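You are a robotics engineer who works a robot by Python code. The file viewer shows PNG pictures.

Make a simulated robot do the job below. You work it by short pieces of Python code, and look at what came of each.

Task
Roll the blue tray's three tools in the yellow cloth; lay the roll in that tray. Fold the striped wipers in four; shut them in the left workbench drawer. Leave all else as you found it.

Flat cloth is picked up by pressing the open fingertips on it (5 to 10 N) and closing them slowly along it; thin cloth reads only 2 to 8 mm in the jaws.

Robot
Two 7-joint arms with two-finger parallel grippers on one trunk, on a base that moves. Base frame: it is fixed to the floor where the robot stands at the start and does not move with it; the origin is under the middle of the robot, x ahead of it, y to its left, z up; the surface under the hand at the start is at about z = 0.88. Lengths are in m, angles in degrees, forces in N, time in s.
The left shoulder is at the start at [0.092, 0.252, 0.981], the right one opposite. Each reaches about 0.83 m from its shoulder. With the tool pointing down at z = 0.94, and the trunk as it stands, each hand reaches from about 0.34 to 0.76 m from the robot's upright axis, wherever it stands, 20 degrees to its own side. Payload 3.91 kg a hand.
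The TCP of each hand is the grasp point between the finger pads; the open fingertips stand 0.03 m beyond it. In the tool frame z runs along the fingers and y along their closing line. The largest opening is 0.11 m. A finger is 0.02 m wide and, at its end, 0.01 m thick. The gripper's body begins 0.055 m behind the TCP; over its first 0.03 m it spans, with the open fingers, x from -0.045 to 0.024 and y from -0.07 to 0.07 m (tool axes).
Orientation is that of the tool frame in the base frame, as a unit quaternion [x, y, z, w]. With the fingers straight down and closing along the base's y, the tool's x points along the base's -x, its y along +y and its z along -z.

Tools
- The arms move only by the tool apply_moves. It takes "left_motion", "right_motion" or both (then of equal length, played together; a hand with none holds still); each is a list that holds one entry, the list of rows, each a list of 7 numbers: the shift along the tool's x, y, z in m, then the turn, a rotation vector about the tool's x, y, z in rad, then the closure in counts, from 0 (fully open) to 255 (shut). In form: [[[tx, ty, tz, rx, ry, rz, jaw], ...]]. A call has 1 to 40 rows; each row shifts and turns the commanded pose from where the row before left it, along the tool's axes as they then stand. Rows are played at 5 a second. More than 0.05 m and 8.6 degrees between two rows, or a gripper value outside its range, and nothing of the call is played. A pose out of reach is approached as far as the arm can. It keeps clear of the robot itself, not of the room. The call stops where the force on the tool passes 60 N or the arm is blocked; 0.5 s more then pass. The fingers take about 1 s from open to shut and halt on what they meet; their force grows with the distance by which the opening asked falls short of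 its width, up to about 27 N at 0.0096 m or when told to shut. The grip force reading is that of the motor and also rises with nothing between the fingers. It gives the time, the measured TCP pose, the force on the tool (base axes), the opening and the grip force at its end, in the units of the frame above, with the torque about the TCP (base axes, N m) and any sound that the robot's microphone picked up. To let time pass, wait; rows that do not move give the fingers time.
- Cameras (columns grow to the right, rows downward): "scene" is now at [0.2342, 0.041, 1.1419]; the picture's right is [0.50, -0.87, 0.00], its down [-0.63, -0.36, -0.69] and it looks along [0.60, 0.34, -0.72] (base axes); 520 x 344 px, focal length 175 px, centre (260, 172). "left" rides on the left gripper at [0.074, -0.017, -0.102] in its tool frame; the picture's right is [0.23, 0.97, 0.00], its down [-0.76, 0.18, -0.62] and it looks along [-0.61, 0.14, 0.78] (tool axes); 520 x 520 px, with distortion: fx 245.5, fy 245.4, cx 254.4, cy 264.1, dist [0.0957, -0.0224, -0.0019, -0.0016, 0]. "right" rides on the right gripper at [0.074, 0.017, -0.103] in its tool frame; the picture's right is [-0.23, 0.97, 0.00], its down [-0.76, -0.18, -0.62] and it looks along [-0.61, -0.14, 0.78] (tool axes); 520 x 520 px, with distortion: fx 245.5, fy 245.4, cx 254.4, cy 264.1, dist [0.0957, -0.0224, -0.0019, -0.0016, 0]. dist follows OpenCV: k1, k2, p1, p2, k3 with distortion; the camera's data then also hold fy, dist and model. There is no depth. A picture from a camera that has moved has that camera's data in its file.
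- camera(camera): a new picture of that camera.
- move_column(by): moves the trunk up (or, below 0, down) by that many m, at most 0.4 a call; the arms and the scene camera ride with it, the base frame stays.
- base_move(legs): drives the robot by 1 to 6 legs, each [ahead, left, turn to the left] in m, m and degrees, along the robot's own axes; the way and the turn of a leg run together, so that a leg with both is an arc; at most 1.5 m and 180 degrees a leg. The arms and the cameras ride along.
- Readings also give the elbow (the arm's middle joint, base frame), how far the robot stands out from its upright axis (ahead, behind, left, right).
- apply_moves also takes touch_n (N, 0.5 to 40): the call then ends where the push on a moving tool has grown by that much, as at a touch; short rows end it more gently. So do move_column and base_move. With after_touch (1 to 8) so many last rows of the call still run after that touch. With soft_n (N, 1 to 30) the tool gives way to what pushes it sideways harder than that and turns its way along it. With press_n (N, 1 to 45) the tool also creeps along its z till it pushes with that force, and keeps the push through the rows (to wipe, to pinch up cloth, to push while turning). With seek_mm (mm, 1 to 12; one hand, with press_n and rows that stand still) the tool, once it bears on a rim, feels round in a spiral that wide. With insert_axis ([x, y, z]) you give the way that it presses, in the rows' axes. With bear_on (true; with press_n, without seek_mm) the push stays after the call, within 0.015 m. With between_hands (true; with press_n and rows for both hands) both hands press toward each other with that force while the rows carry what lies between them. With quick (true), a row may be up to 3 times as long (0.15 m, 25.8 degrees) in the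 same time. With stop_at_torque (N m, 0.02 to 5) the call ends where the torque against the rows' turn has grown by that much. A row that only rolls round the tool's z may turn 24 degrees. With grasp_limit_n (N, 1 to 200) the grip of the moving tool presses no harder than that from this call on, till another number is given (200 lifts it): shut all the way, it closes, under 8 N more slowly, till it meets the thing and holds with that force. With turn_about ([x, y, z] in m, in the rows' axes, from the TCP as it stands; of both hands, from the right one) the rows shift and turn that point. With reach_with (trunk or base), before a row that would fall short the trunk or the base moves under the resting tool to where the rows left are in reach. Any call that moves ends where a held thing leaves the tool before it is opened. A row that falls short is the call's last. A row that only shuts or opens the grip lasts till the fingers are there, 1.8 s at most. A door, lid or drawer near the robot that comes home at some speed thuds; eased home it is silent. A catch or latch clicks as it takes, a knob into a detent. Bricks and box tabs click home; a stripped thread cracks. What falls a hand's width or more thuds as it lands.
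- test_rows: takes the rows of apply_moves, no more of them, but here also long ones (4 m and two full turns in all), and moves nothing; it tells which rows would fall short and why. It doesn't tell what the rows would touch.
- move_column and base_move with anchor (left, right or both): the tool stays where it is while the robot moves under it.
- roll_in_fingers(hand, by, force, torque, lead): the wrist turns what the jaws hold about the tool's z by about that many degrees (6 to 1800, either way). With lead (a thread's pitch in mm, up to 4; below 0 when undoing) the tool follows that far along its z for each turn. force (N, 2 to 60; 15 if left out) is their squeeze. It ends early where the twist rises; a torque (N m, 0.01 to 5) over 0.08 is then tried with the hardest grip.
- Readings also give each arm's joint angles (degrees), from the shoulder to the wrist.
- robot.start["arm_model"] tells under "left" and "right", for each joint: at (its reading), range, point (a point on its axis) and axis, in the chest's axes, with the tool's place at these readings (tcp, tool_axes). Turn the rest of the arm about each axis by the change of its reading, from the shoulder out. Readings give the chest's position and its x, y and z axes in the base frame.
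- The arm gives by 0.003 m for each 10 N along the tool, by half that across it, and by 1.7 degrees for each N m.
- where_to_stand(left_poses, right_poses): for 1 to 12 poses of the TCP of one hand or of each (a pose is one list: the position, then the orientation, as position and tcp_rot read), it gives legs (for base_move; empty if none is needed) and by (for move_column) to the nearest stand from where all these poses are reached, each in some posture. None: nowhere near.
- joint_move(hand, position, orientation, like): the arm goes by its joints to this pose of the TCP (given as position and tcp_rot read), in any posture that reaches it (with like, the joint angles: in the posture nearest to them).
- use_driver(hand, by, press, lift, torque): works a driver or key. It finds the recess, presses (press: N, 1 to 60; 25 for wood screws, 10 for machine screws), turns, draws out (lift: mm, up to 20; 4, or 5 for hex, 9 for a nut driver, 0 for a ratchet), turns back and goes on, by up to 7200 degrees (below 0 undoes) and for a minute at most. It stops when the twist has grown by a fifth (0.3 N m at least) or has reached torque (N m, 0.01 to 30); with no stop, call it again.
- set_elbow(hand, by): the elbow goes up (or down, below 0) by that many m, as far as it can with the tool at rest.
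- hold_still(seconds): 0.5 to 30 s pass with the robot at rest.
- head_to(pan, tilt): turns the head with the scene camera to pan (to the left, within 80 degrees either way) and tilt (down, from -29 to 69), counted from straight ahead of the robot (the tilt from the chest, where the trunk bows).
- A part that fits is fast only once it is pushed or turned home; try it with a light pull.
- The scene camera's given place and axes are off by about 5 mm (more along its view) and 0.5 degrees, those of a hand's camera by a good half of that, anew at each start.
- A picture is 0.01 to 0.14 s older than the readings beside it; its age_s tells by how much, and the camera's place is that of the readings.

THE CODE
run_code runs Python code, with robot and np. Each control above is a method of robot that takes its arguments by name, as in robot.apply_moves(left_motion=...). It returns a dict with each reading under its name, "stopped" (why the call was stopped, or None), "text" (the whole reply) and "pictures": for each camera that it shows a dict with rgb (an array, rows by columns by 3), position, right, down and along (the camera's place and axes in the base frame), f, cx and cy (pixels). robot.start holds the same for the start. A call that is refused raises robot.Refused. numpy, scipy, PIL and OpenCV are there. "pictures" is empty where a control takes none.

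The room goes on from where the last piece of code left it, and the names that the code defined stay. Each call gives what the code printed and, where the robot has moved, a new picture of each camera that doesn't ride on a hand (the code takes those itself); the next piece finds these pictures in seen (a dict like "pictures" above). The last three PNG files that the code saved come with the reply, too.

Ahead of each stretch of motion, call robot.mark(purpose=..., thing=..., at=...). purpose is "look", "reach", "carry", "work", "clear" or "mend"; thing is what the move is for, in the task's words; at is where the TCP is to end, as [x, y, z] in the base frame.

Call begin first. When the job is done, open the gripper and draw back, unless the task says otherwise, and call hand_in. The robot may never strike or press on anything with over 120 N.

Request:
begin()

```text
The code runs in /workdir/runs/start0.
time: 0.0
left_position: [0.3706, 0.4677, 0.9119]
left_tcp_rot: [-0.002, 1.0, 0.002, -0.002]
left_force: [0.0, 0.0, 0.0]
left_ft_torque: [0.0, 0.0, 0.0]
left_gripper_width: 0.11
left_grasp_force: 0.0
left_joint angles: [60.3, 106.6, -11.5, 119.9, 109.5, -93.6, 25.6]
left_elbow: [0.0831, 0.573, 1.0751]
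right_position: [0.3645, 0.029, 0.9796]
right_tcp_rot: [-0.001, 1.0, -0.002, 0.002]
right_force: [0.0, 0.0, 0.0]
right_ft_torque: [0.0, 0.0, 0.0]
right_gripper_width: 0.11
right_grasp_force: 0.1
right_joint angles: [144.2, 7.2, -72.8, 105.7, -67.7, 103.3, -76.4]
right_elbow: [0.4081, -0.2649, 1.0889]
trunk travel left (down, up): [-0.24, 0.275]
robot x, y, heading: [-0.0001, 0.0008, -0.0]
stands out: [0.48, 0.32, 0.65, 0.33]
chest position: [0.0757, 0.0001, 0.9928]
chest axes: [[0.8011, 0.0, -0.5985], [0.0, 1.0, 0.0], [0.5985, 0.0, 0.8011]]
head pan, tilt: [29.7, 46.4]
at 0 s; pictures: scene
```

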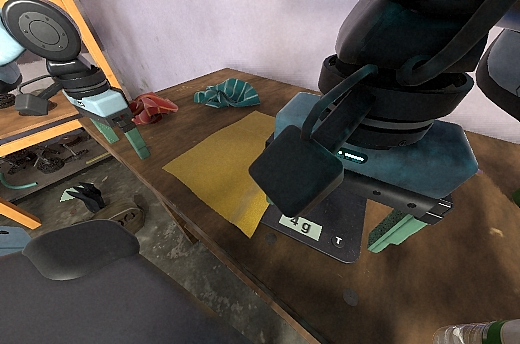

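```python
import json
from PIL import Image
print({k:v for k,v in robot.start.items() if k not in('pictures','text')})
print(robot.start['text'])
def save(p,name,s=2):
    im=Image.fromarray(p['rgb']); im=im.resize((im.width*s,im.height*s),Image.LANCZOS); im.save(name)
for c in ['left','right','scene']:
    r=robot.camera(camera=c)
    p=r['pictures'][c]
    print({k:v for k,v in p.items() if k!='rgb'})
    save(p,c+'.png',2 if c!='scene' else 3)
```

```text
{'stopped': None, 'time': 0.0, 'left_position': [0.3706, 0.4677, 0.9119], 'left_tcp_rot': [-0.002, 1.0, 0.002, -0.002], 'left_force': [0.0, 0.0, 0.0], 'left_ft_torque': [0.0, 0.0, 0.0], 'left_gripper_width': 0.11, 'left_grasp_force': 0.0, 'left_joint angles': [60.3, 106.6, -11.5, 119.9, 109.5, -93.6, 25.6], 'left_elbow': [0.0831, 0.573, 1.0751], 'right_position': [0.3645, 0.029, 0.9796], 'right_tcp_rot': [-0.001, 1.0, -0.002, 0.002], 'right_force': [0.0, 0.0, 0.0], 'right_ft_torque': [0.0, 0.0, 0.0], 'right_gripper_width': 0.11, 'right_grasp_force': 0.1, 'right_joint angles': [144.2, 7.2, -72.8, 105.7, -67.7, 103.3, -76.4], 'right_elbow': [0.4081, -0.2649, 1.0889], 'trunk travel left (down, up)': [-0.24, 0.275], 'robot x, y, heading': [-0.0001, 0.0008, -0.0], 'stands out': [0.48, 0.32, 0.65, 0.33], 'chest position': [0.0757, 0.0001, 0.9928], 'chest axes': [[0.8011, 0.0, -0.5985], [0.0, 1.0, 0.0], [0.5985, 0.0, 0.8011]], 'head pan, tilt': [29.7, 46.4], 'arm_model': {'left': {'at': [60.26, 106.6, -11.49, 119.89, 109.52, -93.64, 25.61], 'range': [[-66.0, 170.0], [-23.0, 147.0], [-147.0, 147.0], [2.0, 144.0], [-164.0, 164.0], [-115.0, 115.0], [-172.0, 172.0]], 'point': [[0.02, 0.182, 0.0], [0.02, 0.252, 0.0], [-0.0048, 0.3477, 0.0141], [-0.043, 0.5726, 0.0698], [0.028, 0.5563, 0.1423], [0.1719, 0.4668, 0.2645], [0.2046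, 0.4671, 0.2203]], 'axis': [[0.0, -1.0, 0.0], [0.4961, 0.0, 0.8683], [0.248, -0.9583, -0.1417], [0.7166, 0.2799, -0.6388], [-0.6887, 0.4283, -0.585], [-0.3431, -0.9033, -0.2575], [-0.5937, -0.0039, 0.8047]], 'slides': [False, False, False, False, False, False, False], 'tcp': [0.2847, 0.4676, 0.1116], 'tool_axes': [[-0.8047, -0.0037, -0.5937], [-0.0053, 1.0, 0.0009], [0.5937, 0.0039, -0.8047]]}, 'right': {'at': [144.17, 7.18, -72.82, 105.69, -67.7, 103.27, -76.42], 'range': [[-66.0, 170.0], [-23.0, 147.0], [-147.0, 147.0], [2.0, 144.0], [-164.0, 164.0], [-115.0, 115.0], [-172.0, 172.0]], 'point': [[0.02, -0.182, 0.0], [0.02, -0.252, 0.0], [0.078, -0.2645, 0.0803], [0.2082, -0.2652, 0.2758], [0.1921, -0.1681, 0.3053], [0.1252, 0.0296, 0.3142], [0.1583, 0.0295, 0.2702]], 'axis': [[0.0, -1.0, 0.0], [0.8107, 0.0, -0.5854], [0.5808, -0.125, 0.8044], [-0.7962, -0.2931, 0.5294], [-0.3203, 0.9464, 0.0422], [-0.7771, -0.237, -0.5831], [0.6009, -0.0035, -0.7994]], 'slides': [False, False, False, False, False, False, False], 'tcp': [0.2394, 0.029, 0.1623], 'tool_axes': [[-0.7994, -0.0023, -0.6008], [0.0003, 1.0, -0.0042], [0.6009, -0.0035, -0.7994]]}}}
time: 0.0
left_position: [0.3706, 0.4677, 0.9119]
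left_tcp_rot: [-0.002, 1.0, 0.002, -0.002]
left_force: [0.0, 0.0, 0.0]
left_ft_torque: [0.0, 0.0, 0.0]
left_gripper_width: 0.11
left_grasp_force: 0.0
left_joint angles: [60.3, 106.6, -11.5, 119.9, 109.5, -93.6, 25.6]
left_elbow: [0.0831, 0.573, 1.0751]
right_position: [0.3645, 0.029, 0.9796]
right_tcp_rot: [-0.001, 1.0, -0.002, 0.002]
right_force: [0.0, 0.0, 0.0]
right_ft_torque: [0.0, 0.0, 0.0]
right_gripper_width: 0.11
right_grasp_force: 0.1
right_joint angles: [144.2, 7.2, -72.8, 105.7, -67.7, 103.3, -76.4]
right_elbow: [0.4081, -0.2649, 1.0889]
trunk travel left (down, up): [-0.24, 0.275]
robot x, y, heading: [-0.0001, 0.0008, -0.0]
stands out: [0.48, 0.32, 0.65, 0.33]
chest position: [0.0757, 0.0001, 0.9928]
chest axes: [[0.8011, 0.0, -0.5985], [0.0, 1.0, 0.0], [0.5985, 0.0, 0.8011]]
head pan, tilt: [29.7, 46.4]
{'position': array([0.2977, 0.4498, 1.0144]), 'right': array([-0.2301,  0.9732,  0.0048]), 'down': array([0.765 , 0.1778, 0.6191]), 'along': array([ 0.6016,  0.1461, -0.7853]), 'f': 245.5, 'cx': 254.4, 'cy': 264.1, 'fy': 245.4, 'dist': array([ 0.0957, -0.0224, -0.0019, -0.0016,  0.    ]), 'model': 'radial', 'age_s': 0.046}
{'position': array([0.2909, 0.0461, 1.0818]), 'right': array([ 0.2258,  0.9742, -0.0032]), 'down': array([ 0.7601, -0.1742,  0.626 ]), 'along': array([ 0.6093, -0.1438, -0.7798]), 'f': 245.5, 'cx': 254.4, 'cy': 264.1, 'fy': 245.4, 'dist': array([ 0.0957, -0.0224, -0.0019, -0.0016,  0.    ]), 'model': 'radial', 'age_s': 0.053}
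{'position': array([0.2342, 0.041 , 1.1419]), 'right': array([ 0.496 , -0.8683,  0.    ]), 'down': array([-0.6287, -0.3591, -0.6898]), 'along': array([ 0.599 ,  0.3421, -0.724 ]), 'f': 175.3, 'cx': 260.0, 'cy': 172.0, 'age_s': 0.053}
at 0 s; pictures: left.png, right.png, scene.png
```

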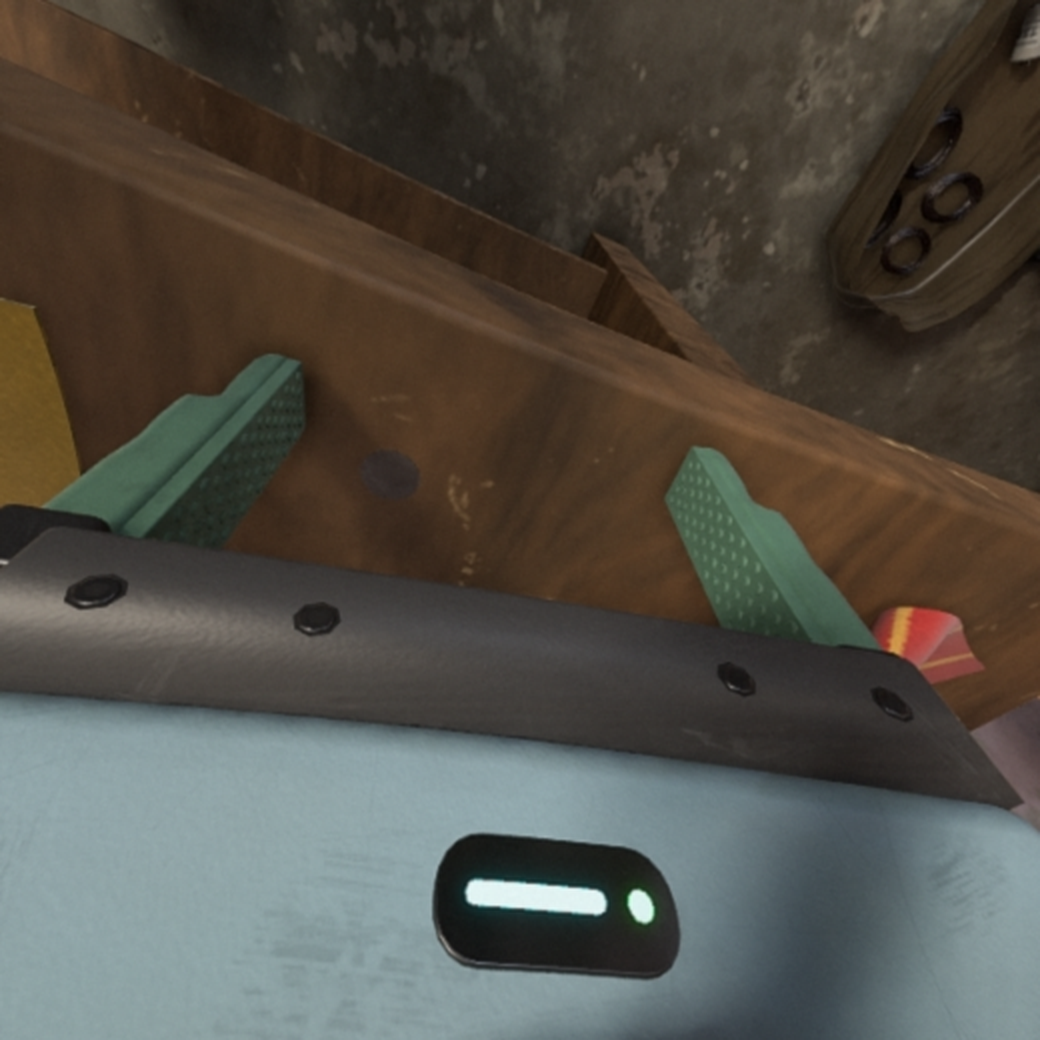

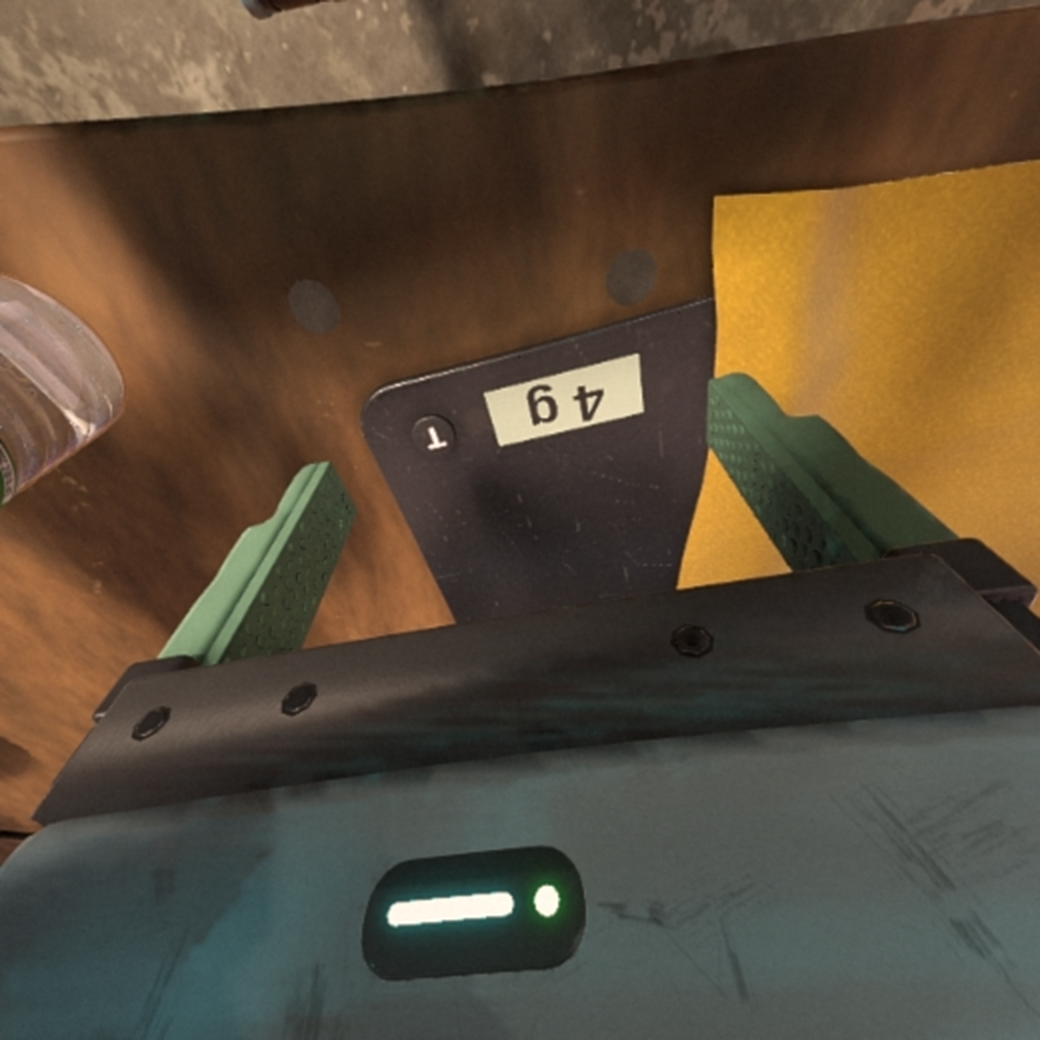

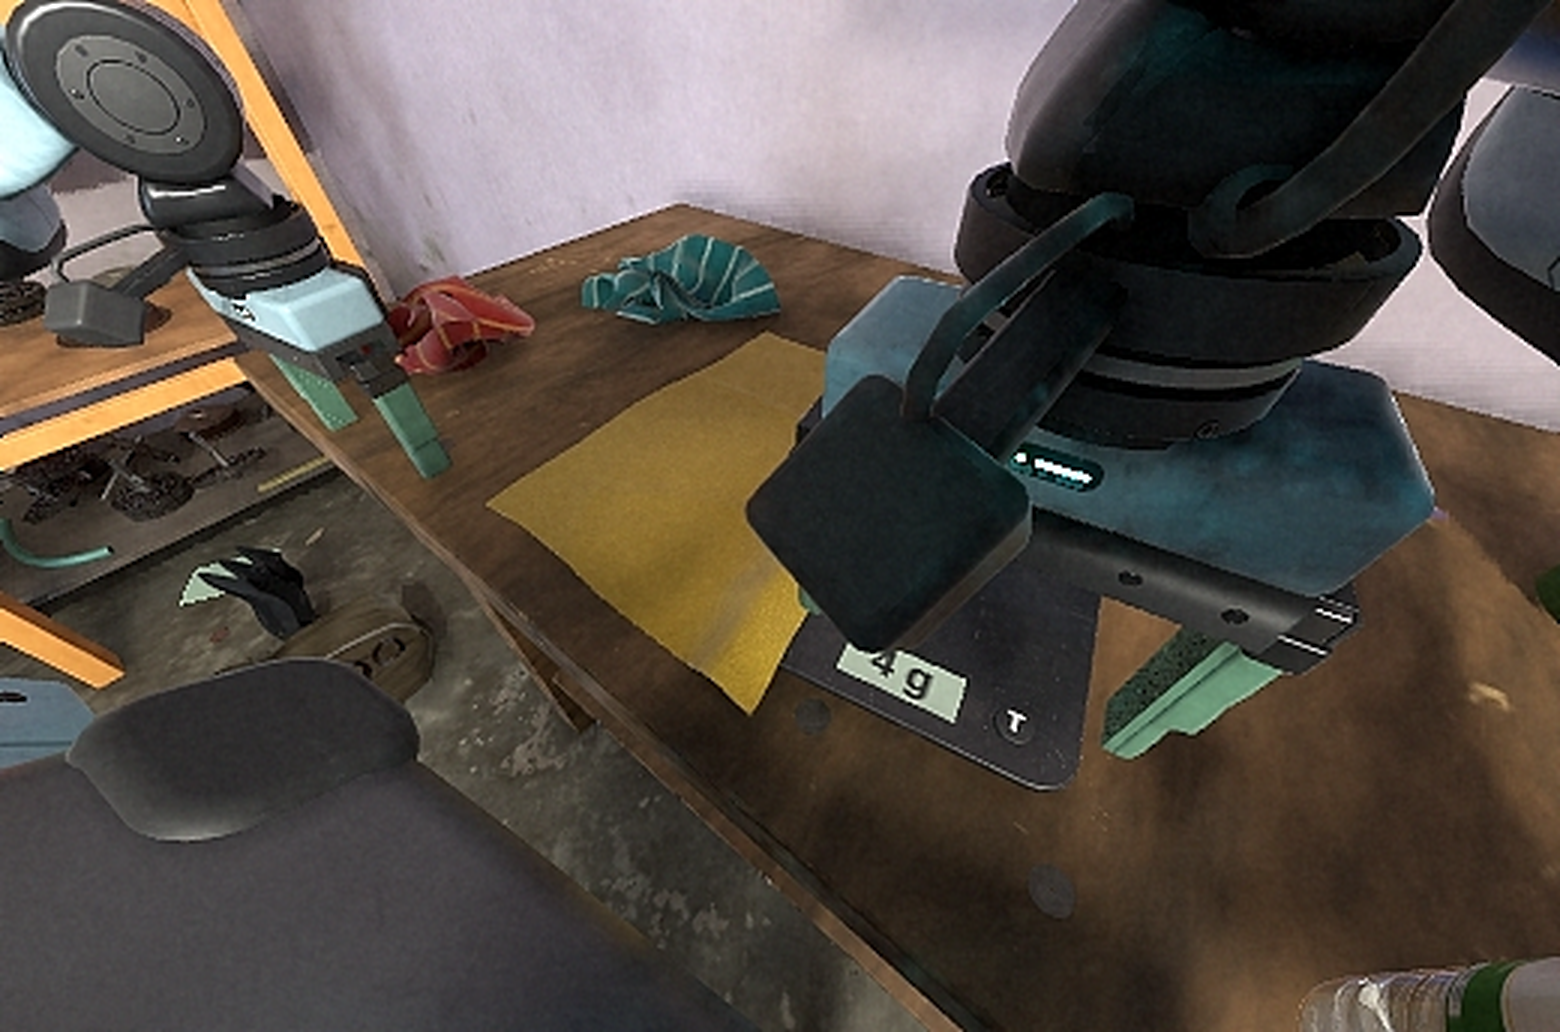

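```python
import cv2
from scipy.spatial.transform import Rotation as R
def brief(r):
    for k in ['stopped','time','left_position','left_tcp_rot','left_force','left_gripper_width','right_position','right_tcp_rot','right_force','right_gripper_width','robot x, y, heading','chest position','head pan, tilt','trunk travel left (down, up)']:
        if k in r: print(' ',k,r[k])
def cam(c):
    return robot.camera(camera=c)['pictures'][c]
robot.mark(purpose='look',thing='blue tray and workbench drawers',at=[0.3645,0.029,0.9796])
P={}
r=robot.head_to(pan=-45,tilt=35); brief(r)
P['a']=cam('scene'); save(P['a'],'a.png',3); print({k:v for k,v in P['a'].items() if k!='rgb'})
```

```text
stopped None
  time 1.8
  left_position [0.3706, 0.4677, 0.9119]
  left_tcp_rot [-0.002, 1.0, 0.002, -0.002]
  left_force [-0.2, 0.1, 0.1]
  left_gripper_width 0.11
  right_position [0.3644, 0.029, 0.9796]
  right_tcp_rot [-0.001, 1.0, -0.002, 0.002]
  right_force [0.1, 0.1, 0.0]
  right_gripper_width 0.11
  robot x, y, heading [-0.0001, 0.0008, -0.0]
  chest position [0.0757, 0.0001, 0.9928]
  head pan, tilt [-38.2, 36.0]
  trunk travel left (down, up) [-0.24, 0.275]
{'position': array([ 0.2335, -0.0558,  1.1576]), 'right': array([-0.6178, -0.7864,  0.    ]), 'down': array([-0.4621,  0.363 , -0.8092]), 'along': array([ 0.6363, -0.4999, -0.5876]), 'f': 175.3, 'cx': 260.0, 'cy': 172.0, 'age_s': 0.046}
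at 2 s; pictures: scene, a.png
```

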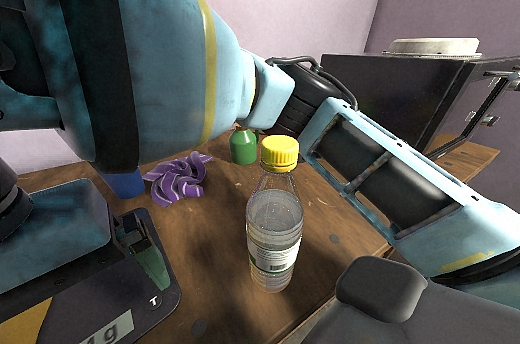

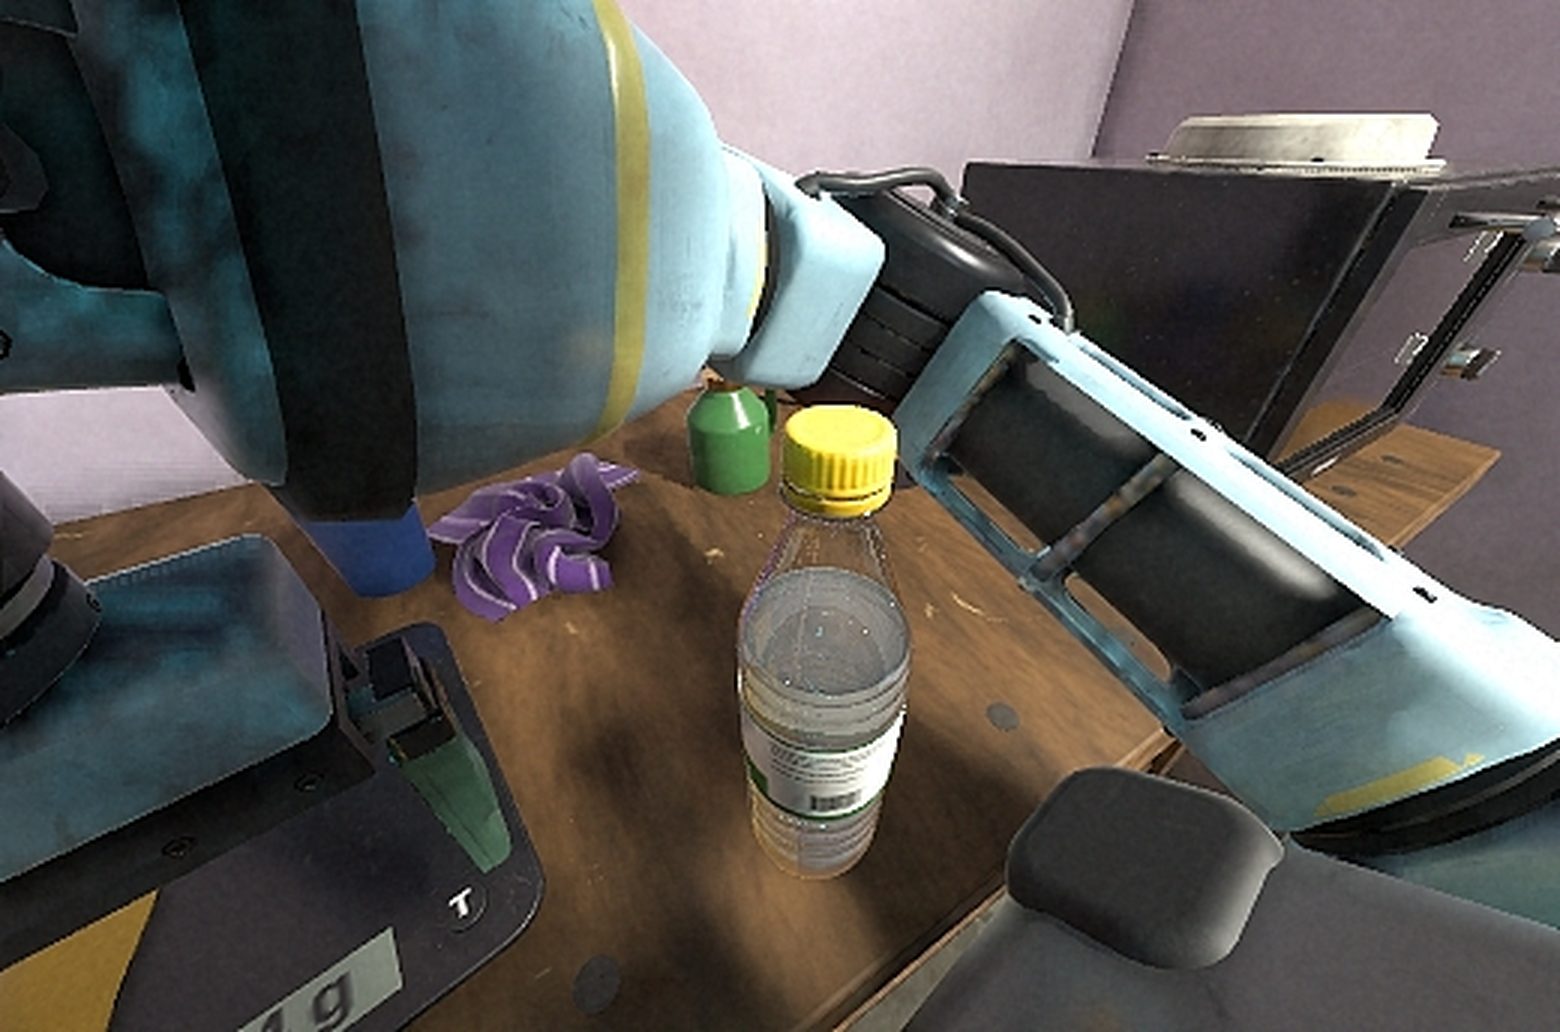

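```python
r=robot.head_to(pan=78,tilt=25); print(r['text'])
P['b']=cam('scene'); save(P['b'],'b.png',3); print({k:v for k,v in P['b'].items() if k!='rgb'})
```

```text
time: 3.7
left_position: [0.3706, 0.4677, 0.9119]
left_tcp_rot: [-0.002, 1.0, 0.002, -0.002]
left_force: [-0.1, 0.1, 0.1]
left_ft_torque: [-0.02, -0.02, 0.0]
left_gripper_width: 0.11
left_grasp_force: 0.0
left_joint angles: [60.3, 106.6, -11.5, 119.9, 109.5, -93.6, 25.6]
left_elbow: [0.0831, 0.573, 1.0751]
right_position: [0.3645, 0.029, 0.9796]
right_tcp_rot: [-0.001, 1.0, -0.002, 0.002]
right_force: [0.0, 0.0, -0.1]
right_ft_torque: [0.01, 0.0, 0.0]
right_gripper_width: 0.11
right_grasp_force: 0.1
right_joint angles: [144.2, 7.2, -72.8, 105.7, -67.7, 103.3, -76.4]
right_elbow: [0.4081, -0.2649, 1.0889]
trunk travel left (down, up): [-0.24, 0.275]
robot x, y, heading: [-0.0001, 0.0008, -0.0]
stands out: [0.48, 0.32, 0.65, 0.33]
chest position: [0.0757, 0.0001, 0.9928]
chest axes: [[0.8011, 0.0, -0.5985], [0.0, 1.0, 0.0], [0.5985, 0.0, 0.8011]]
head pan, tilt: [42.2, 28.4]
cut short: leg 1
{'position': array([0.2323, 0.0632, 1.1699]), 'right': array([ 0.6715, -0.741 ,  0.    ]), 'down': array([-0.3521, -0.3191, -0.8799]), 'along': array([ 0.652 ,  0.5908, -0.4752]), 'f': 175.3, 'cx': 260.0, 'cy': 172.0, 'age_s': 0.046}
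at 4 s; pictures: scene, b.png
```

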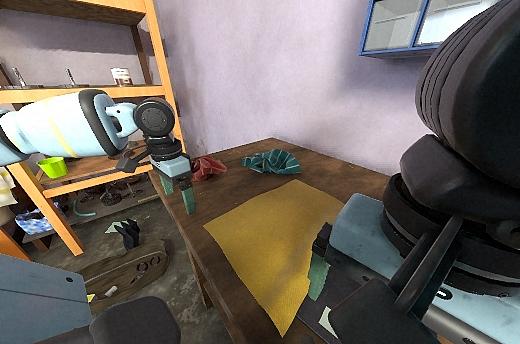

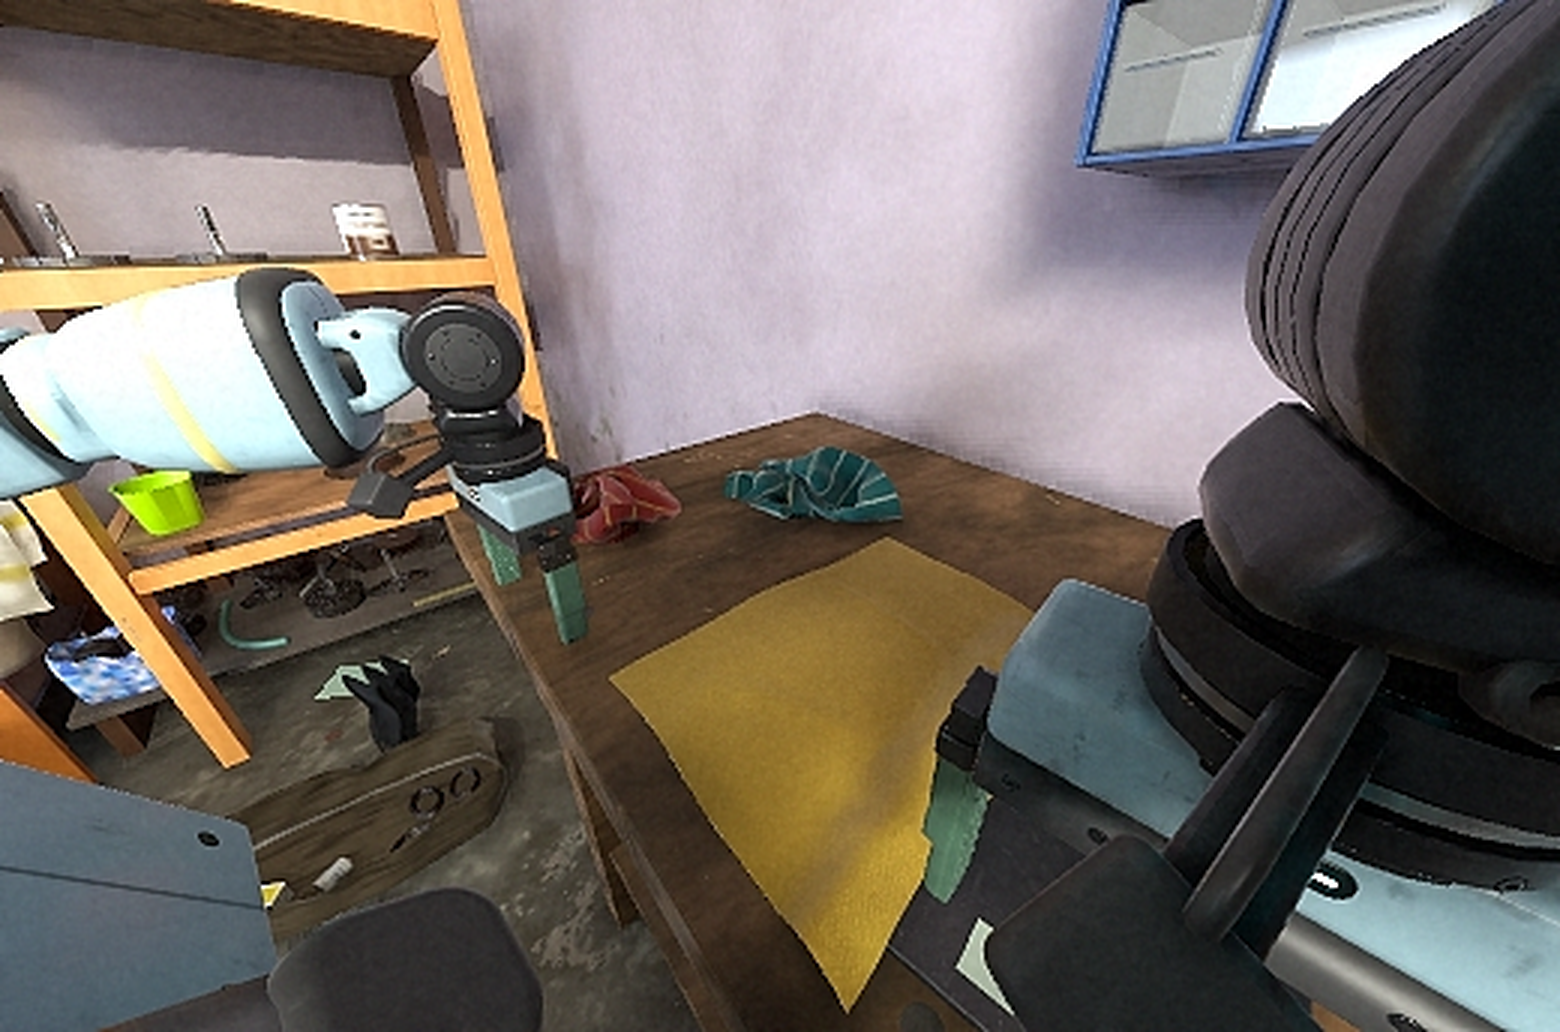

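```python
robot.mark(purpose='look',thing='blue tray and workbench drawers',at=[0.3645,0.029,1.23])
r=robot.move_column(by=0.25); print(r['text'])
P['c']=cam('scene'); save(P['c'],'c.png',3); print({k:v for k,v in P['c'].items() if k!='rgb'})
P['cl']=cam('left');P['cr']=cam('right'); save(P['cl'],'left.png');save(P['cr'],'right.png')
```

```text
time: 7.4
left_position: [0.3715, 0.4676, 1.1609]
left_tcp_rot: [-0.001, 1.0, 0.003, -0.003]
left_force: [0.4, 0.6, 0.1]
left_ft_torque: [-0.07, 0.06, 0.0]
left_gripper_width: 0.11
left_grasp_force: 0.0
left_joint angles: [3.5, 113.8, 12.4, 108.2, 112.7, -84.9, 21.8]
left_elbow: [0.0768, 0.554, 1.3689]
right_position: [0.3648, 0.0293, 1.2284]
right_tcp_rot: [-0.002, 1.0, -0.002, 0.0]
right_force: [-0.3, 0.1, -0.1]
right_ft_torque: [-0.01, -0.04, 0.0]
right_gripper_width: 0.11
right_grasp_force: 0.0
right_joint angles: [114.4, 6.1, -70.5, 94.8, -76.5, 109.4, -87.2]
right_elbow: [0.35, -0.259, 1.3109]
trunk travel left (down, up): [-0.49, 0.025]
robot x, y, heading: [-0.0, 0.0008, -0.0]
stands out: [0.43, 0.28, 0.63, 0.32]
chest position: [0.0052, 0.0003, 1.241]
chest axes: [[0.9734, -0.0001, -0.2291], [0.0001, 1.0, -0.0002], [0.2291, 0.0002, 0.9734]]
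head pan, tilt: [42.2, 28.4]
{'position': array([0.1149, 0.0635, 1.4441]), 'right': array([ 0.6714, -0.7411,  0.    ]), 'down': array([-0.3524, -0.3193, -0.8797]), 'along': array([ 0.6519,  0.5907, -0.4756]), 'f': 175.3, 'cx': 260.0, 'cy': 172.0, 'age_s': 0.047}
at 7 s; pictures: scene, c.png, left.png, right.png
```

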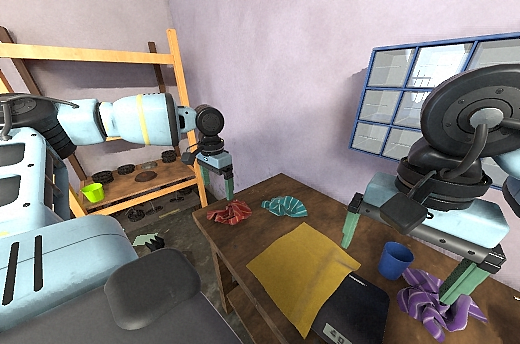

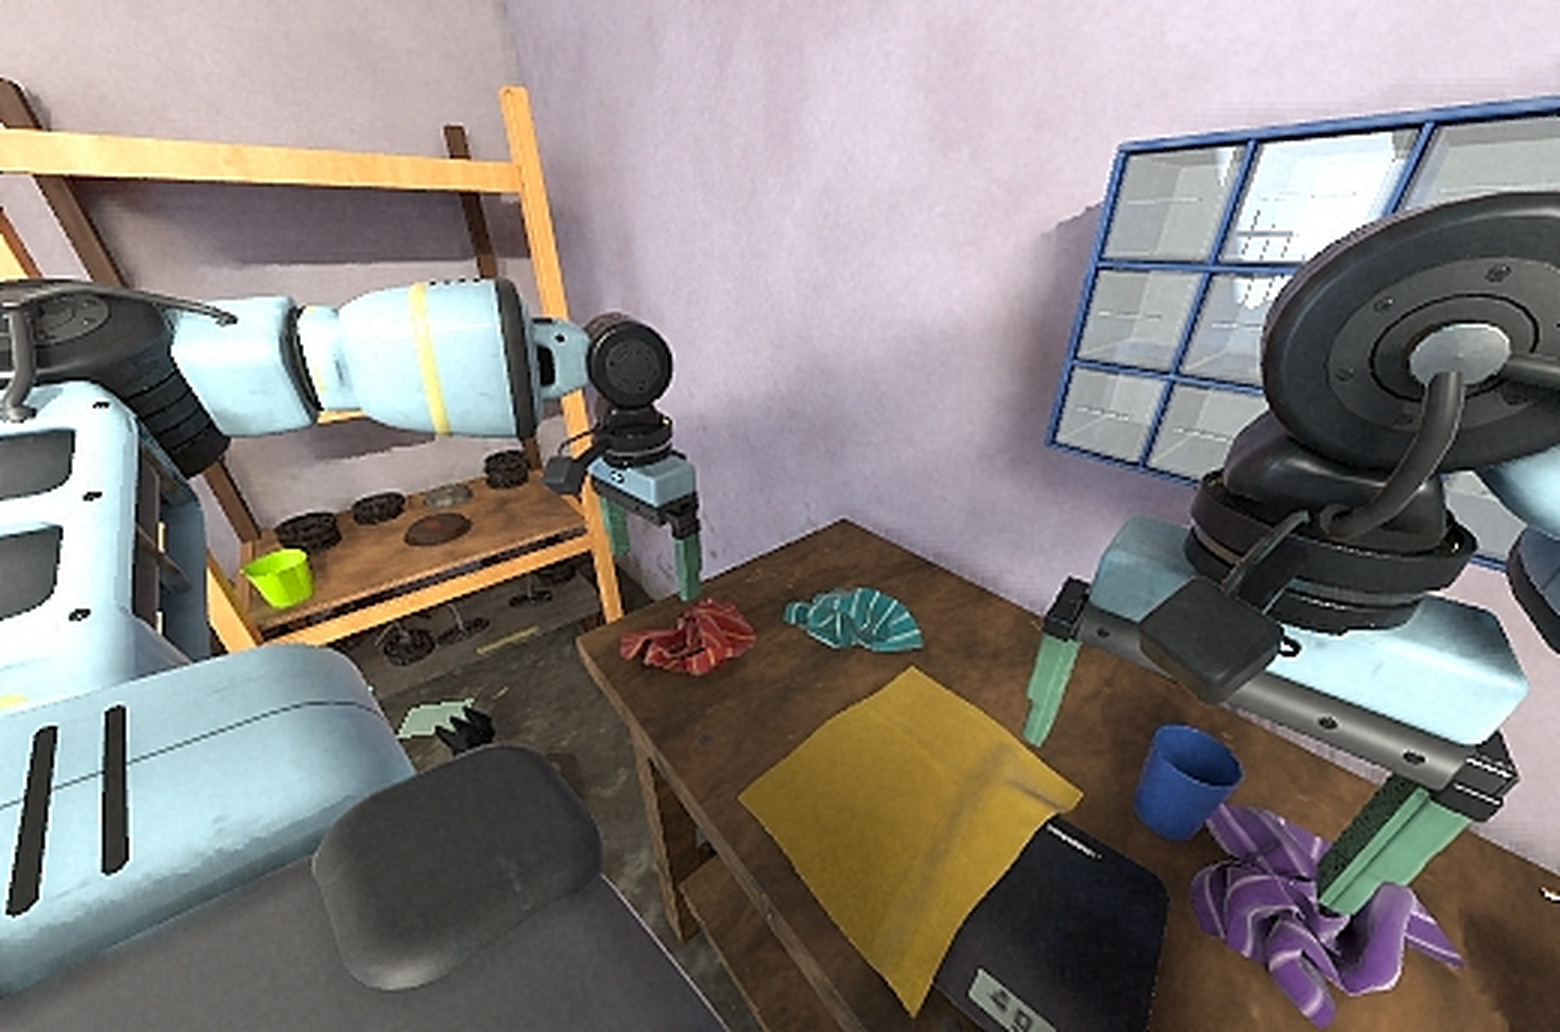

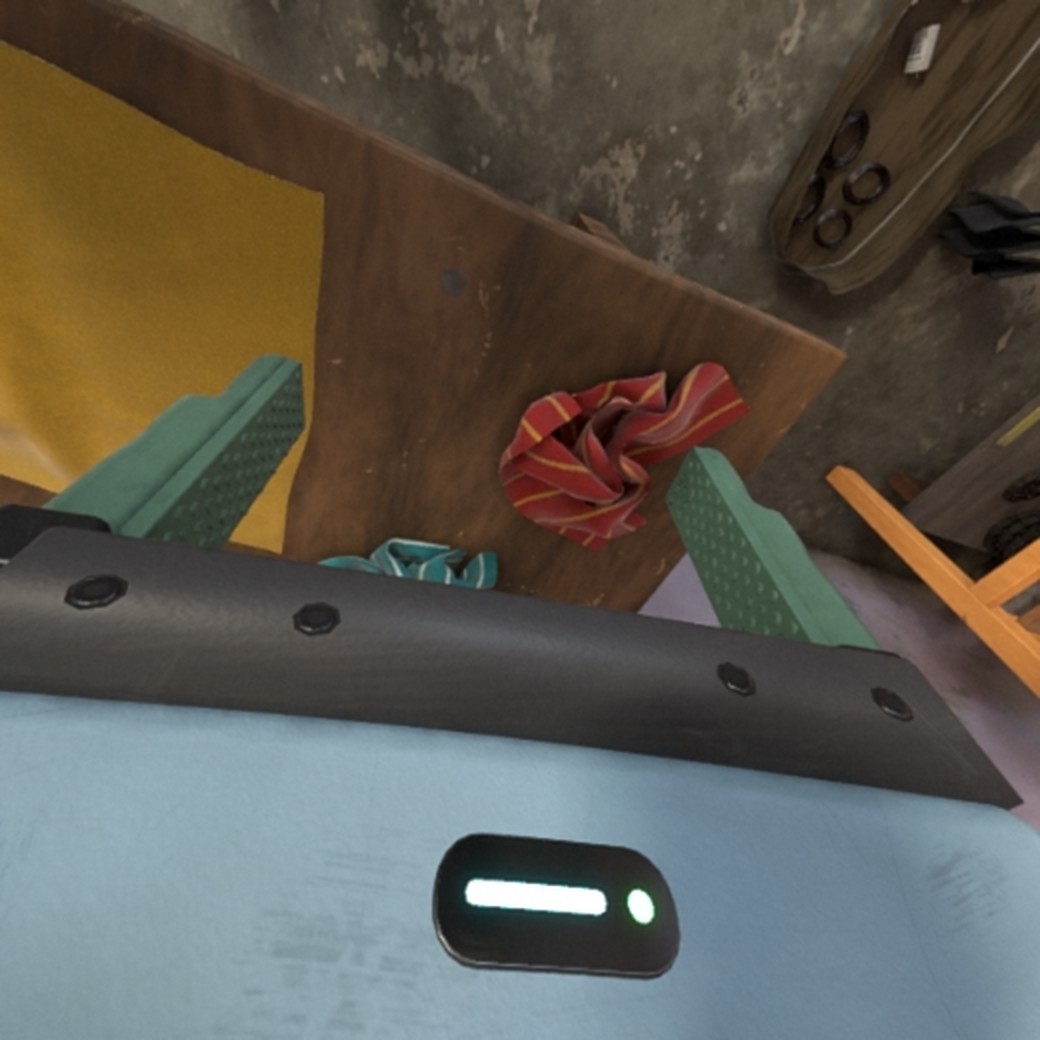

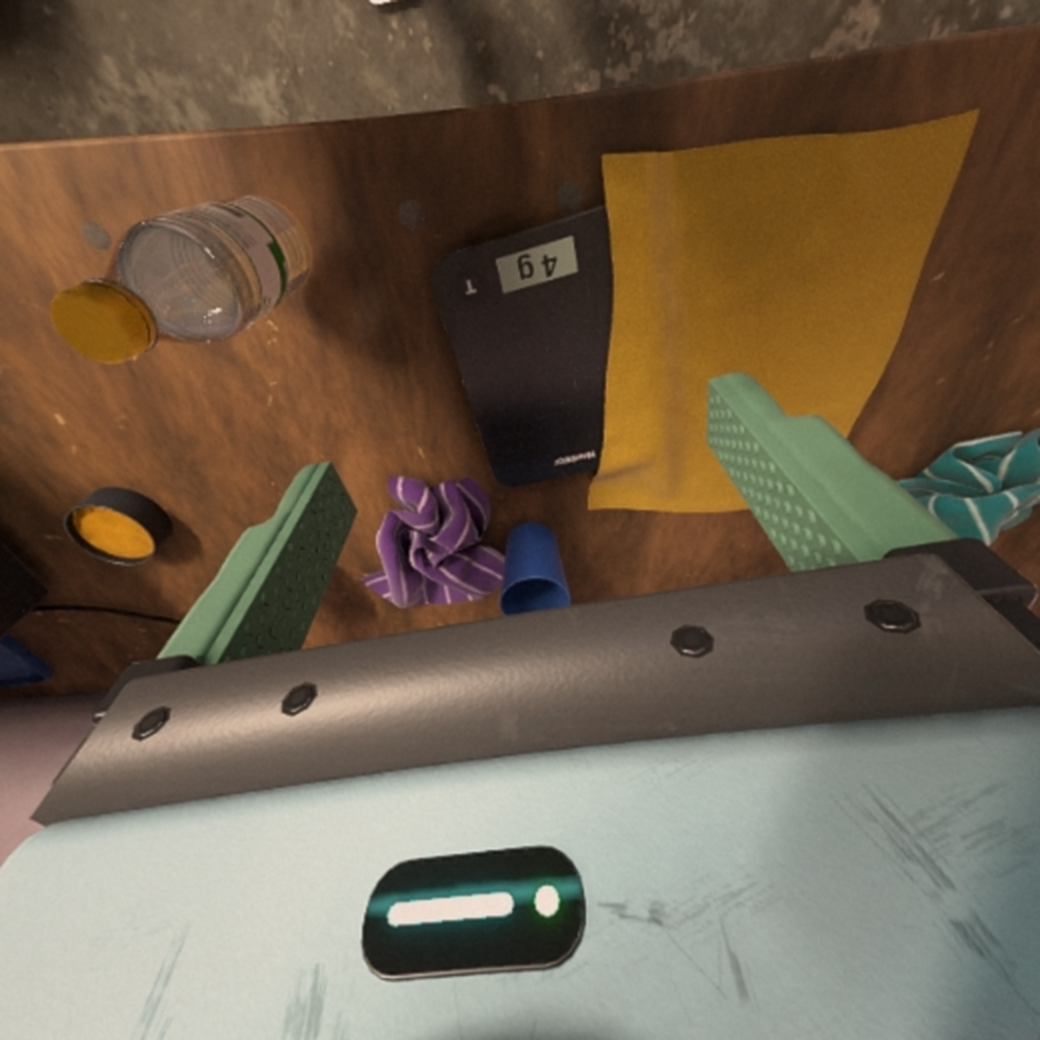

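```python
r=robot.head_to(pan=-75,tilt=35); print(r['text'][-200:])
P['d']=cam('scene'); save(P['d'],'d.png',3); print({k:v for k,v in P['d'].items() if k!='rgb'})
```

```text
1, 0.0008, -0.0]
stands out: [0.43, 0.28, 0.63, 0.32]
chest position: [0.0049, 0.0001, 1.241]
chest axes: [[0.9735, 0.0, -0.2288], [0.0, 1.0, 0.0], [0.2288, 0.0, 0.9735]]
head pan, tilt: [-74.9, 34.9]
{'position': array([ 0.0683, -0.0879,  1.4336]), 'right': array([-0.9657, -0.2598,  0.    ]), 'down': array([-0.1487,  0.5528, -0.8199]), 'along': array([ 0.2131, -0.7918, -0.5724]), 'f': 175.3, 'cx': 260.0, 'cy': 172.0, 'age_s': 0.045}
at 10 s; pictures: scene, d.png
```

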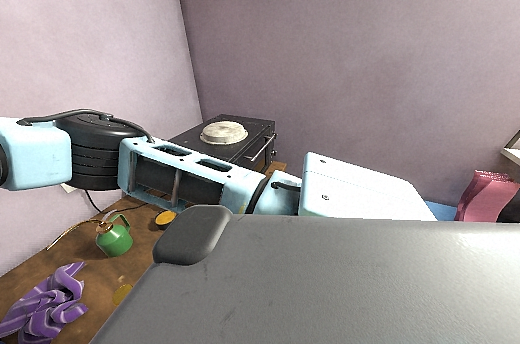

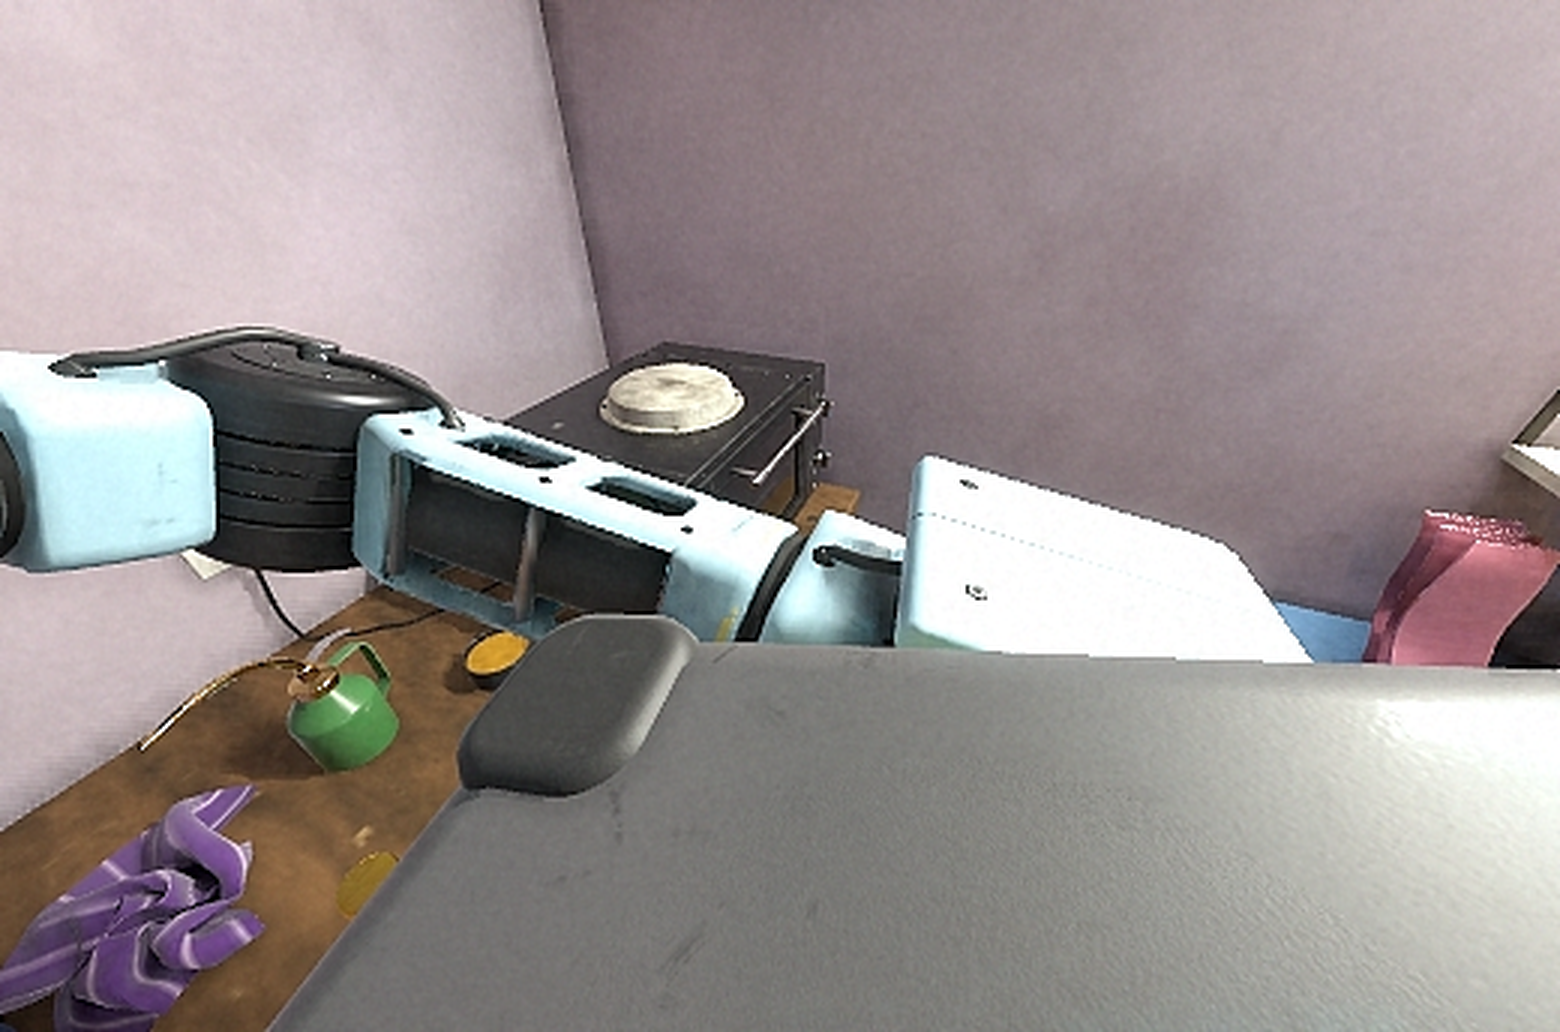

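```python
r=robot.head_to(pan=80,tilt=25); print(r['text'][-200:])
P['e']=cam('scene'); save(P['e'],'e.png',3); print({k:v for k,v in P['e'].items() if k!='rgb'})
def ray(p,u,v):
    if 'dist' in p:
        K=np.array([[p['f'],0,p['cx']],[0,p['fy'],p['cy']],[0,0,1]])
        xy=cv2.undistortPoints(np.array([[[u,v]]],float),K,np.array(p['dist'],float))[0,0]
    else: xy=[(u-p['cx'])/p['f'],(v-p['cy'])/p['f']]
    d=np.array(p['along'])+xy[0]*np.array(p['right'])+xy[1]*np.array(p['down'])
    return np.array(p['position']),d/np.linalg.norm(d)
def onz(p,u,v,z,s=1):
    o,d=ray(p,(u+.5)/s-.5,(v+.5)/s-.5); return o+d*(z-o[2])/d[2]
def proj(p,X):
    X=np.atleast_2d(X)-p['position']; c=np.stack([X@p['right'],X@p['down'],X@p['along']],1)
    x=c[:,0]/c[:,2];y=c[:,1]/c[:,2]
    if 'dist' in p:
        k1,k2,p1,p2,k3=p['dist']; r2=x*x+y*y; rad=1+k1*r2+k2*r2*r2+k3*r2**3
        xd=x*rad+2*p1*x*y+p2*(r2+2*x*x); yd=y*rad+p1*(r2+2*y*y)+2*p2*x*y
        u=xd*p['f']+p['cx']; v=yd*p['fy']+p['cy']; bad=(c[:,2]<=0)|(r2>2.6)
    else:
        u=x*p['f']+p['cx']; v=y*p['f']+p['cy']; bad=c[:,2]<=0
    u[bad]=-1e4; v[bad]=-1e4
    return np.stack([u,v],1)
def tri(*obs):
    A=np.zeros((3,3));b=np.zeros(3);L=[]
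    for p,u,v,s in obs:
        o,d=ray(p,(u+.5)/s-.5,(v+.5)/s-.5); M=np.eye(3)-np.outer(d,d);A+=M;b+=M@o;L.append((o,M))
    X=np.linalg.solve(A,b); return X,[round(float(np.linalg.norm(M@(X-o))),4) for o,M in L]
np.set_printoptions(precision=4,suppress=True)
print(tri((P['c'],738,798,3),(P['b'],610,679,3),(P['cl'],324,193,2),(P['cr'],980,110,2)))
print(tri((P['c'],915,1015,3),(P['b'],848,1012,3),(P['cr'],602,154,2)))
print(tri((P['c'],913,665,3),(P['b'],889,537,3),(P['cl'],282,553,2)))
print(tri((P['c'],1083,797,3),(P['cr'],588,509,2)))
print(tri((P['c'],577,638,3),(P['cl'],846,355,2)))
print(tri((P['c'],843,518,3),(P['b'],815,412,3)))
```

```text
01, 0.0008, -0.0]
stands out: [0.43, 0.28, 0.63, 0.32]
chest position: [0.0049, 0.0001, 1.241]
chest axes: [[0.9735, 0.0, -0.2288], [0.0, 1.0, 0.0], [0.2288, 0.0, 0.9735]]
head pan, tilt: [79.9, 25.1]
{'position': array([0.0614, 0.0938, 1.4497]), 'right': array([ 0.9844, -0.176 ,  0.    ]), 'down': array([-0.0746, -0.4174, -0.9057]), 'along': array([ 0.1594,  0.8915, -0.424 ]), 'f': 175.3, 'cx': 260.0, 'cy': 172.0, 'age_s': 0.05}
(array([0.3607, 0.3486, 0.8796]), [0.0026, 0.0018, 0.0026, 0.0059])
(array([0.326 , 0.1064, 0.8752]), [0.0015, 0.0022, 0.0016])
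(array([0.673 , 0.3061, 0.8823]), [0.0021, 0.0013, 0.0009])
(array([0.6975, 0.0596, 0.7967]), [0.0006, 0.0006])
(array([0.3722, 0.7293, 0.8828]), [0.0005, 0.0005])
(array([0.99  , 0.6647, 0.873 ]), [0.001, 0.001])
at 13 s; pictures: scene, e.png
```

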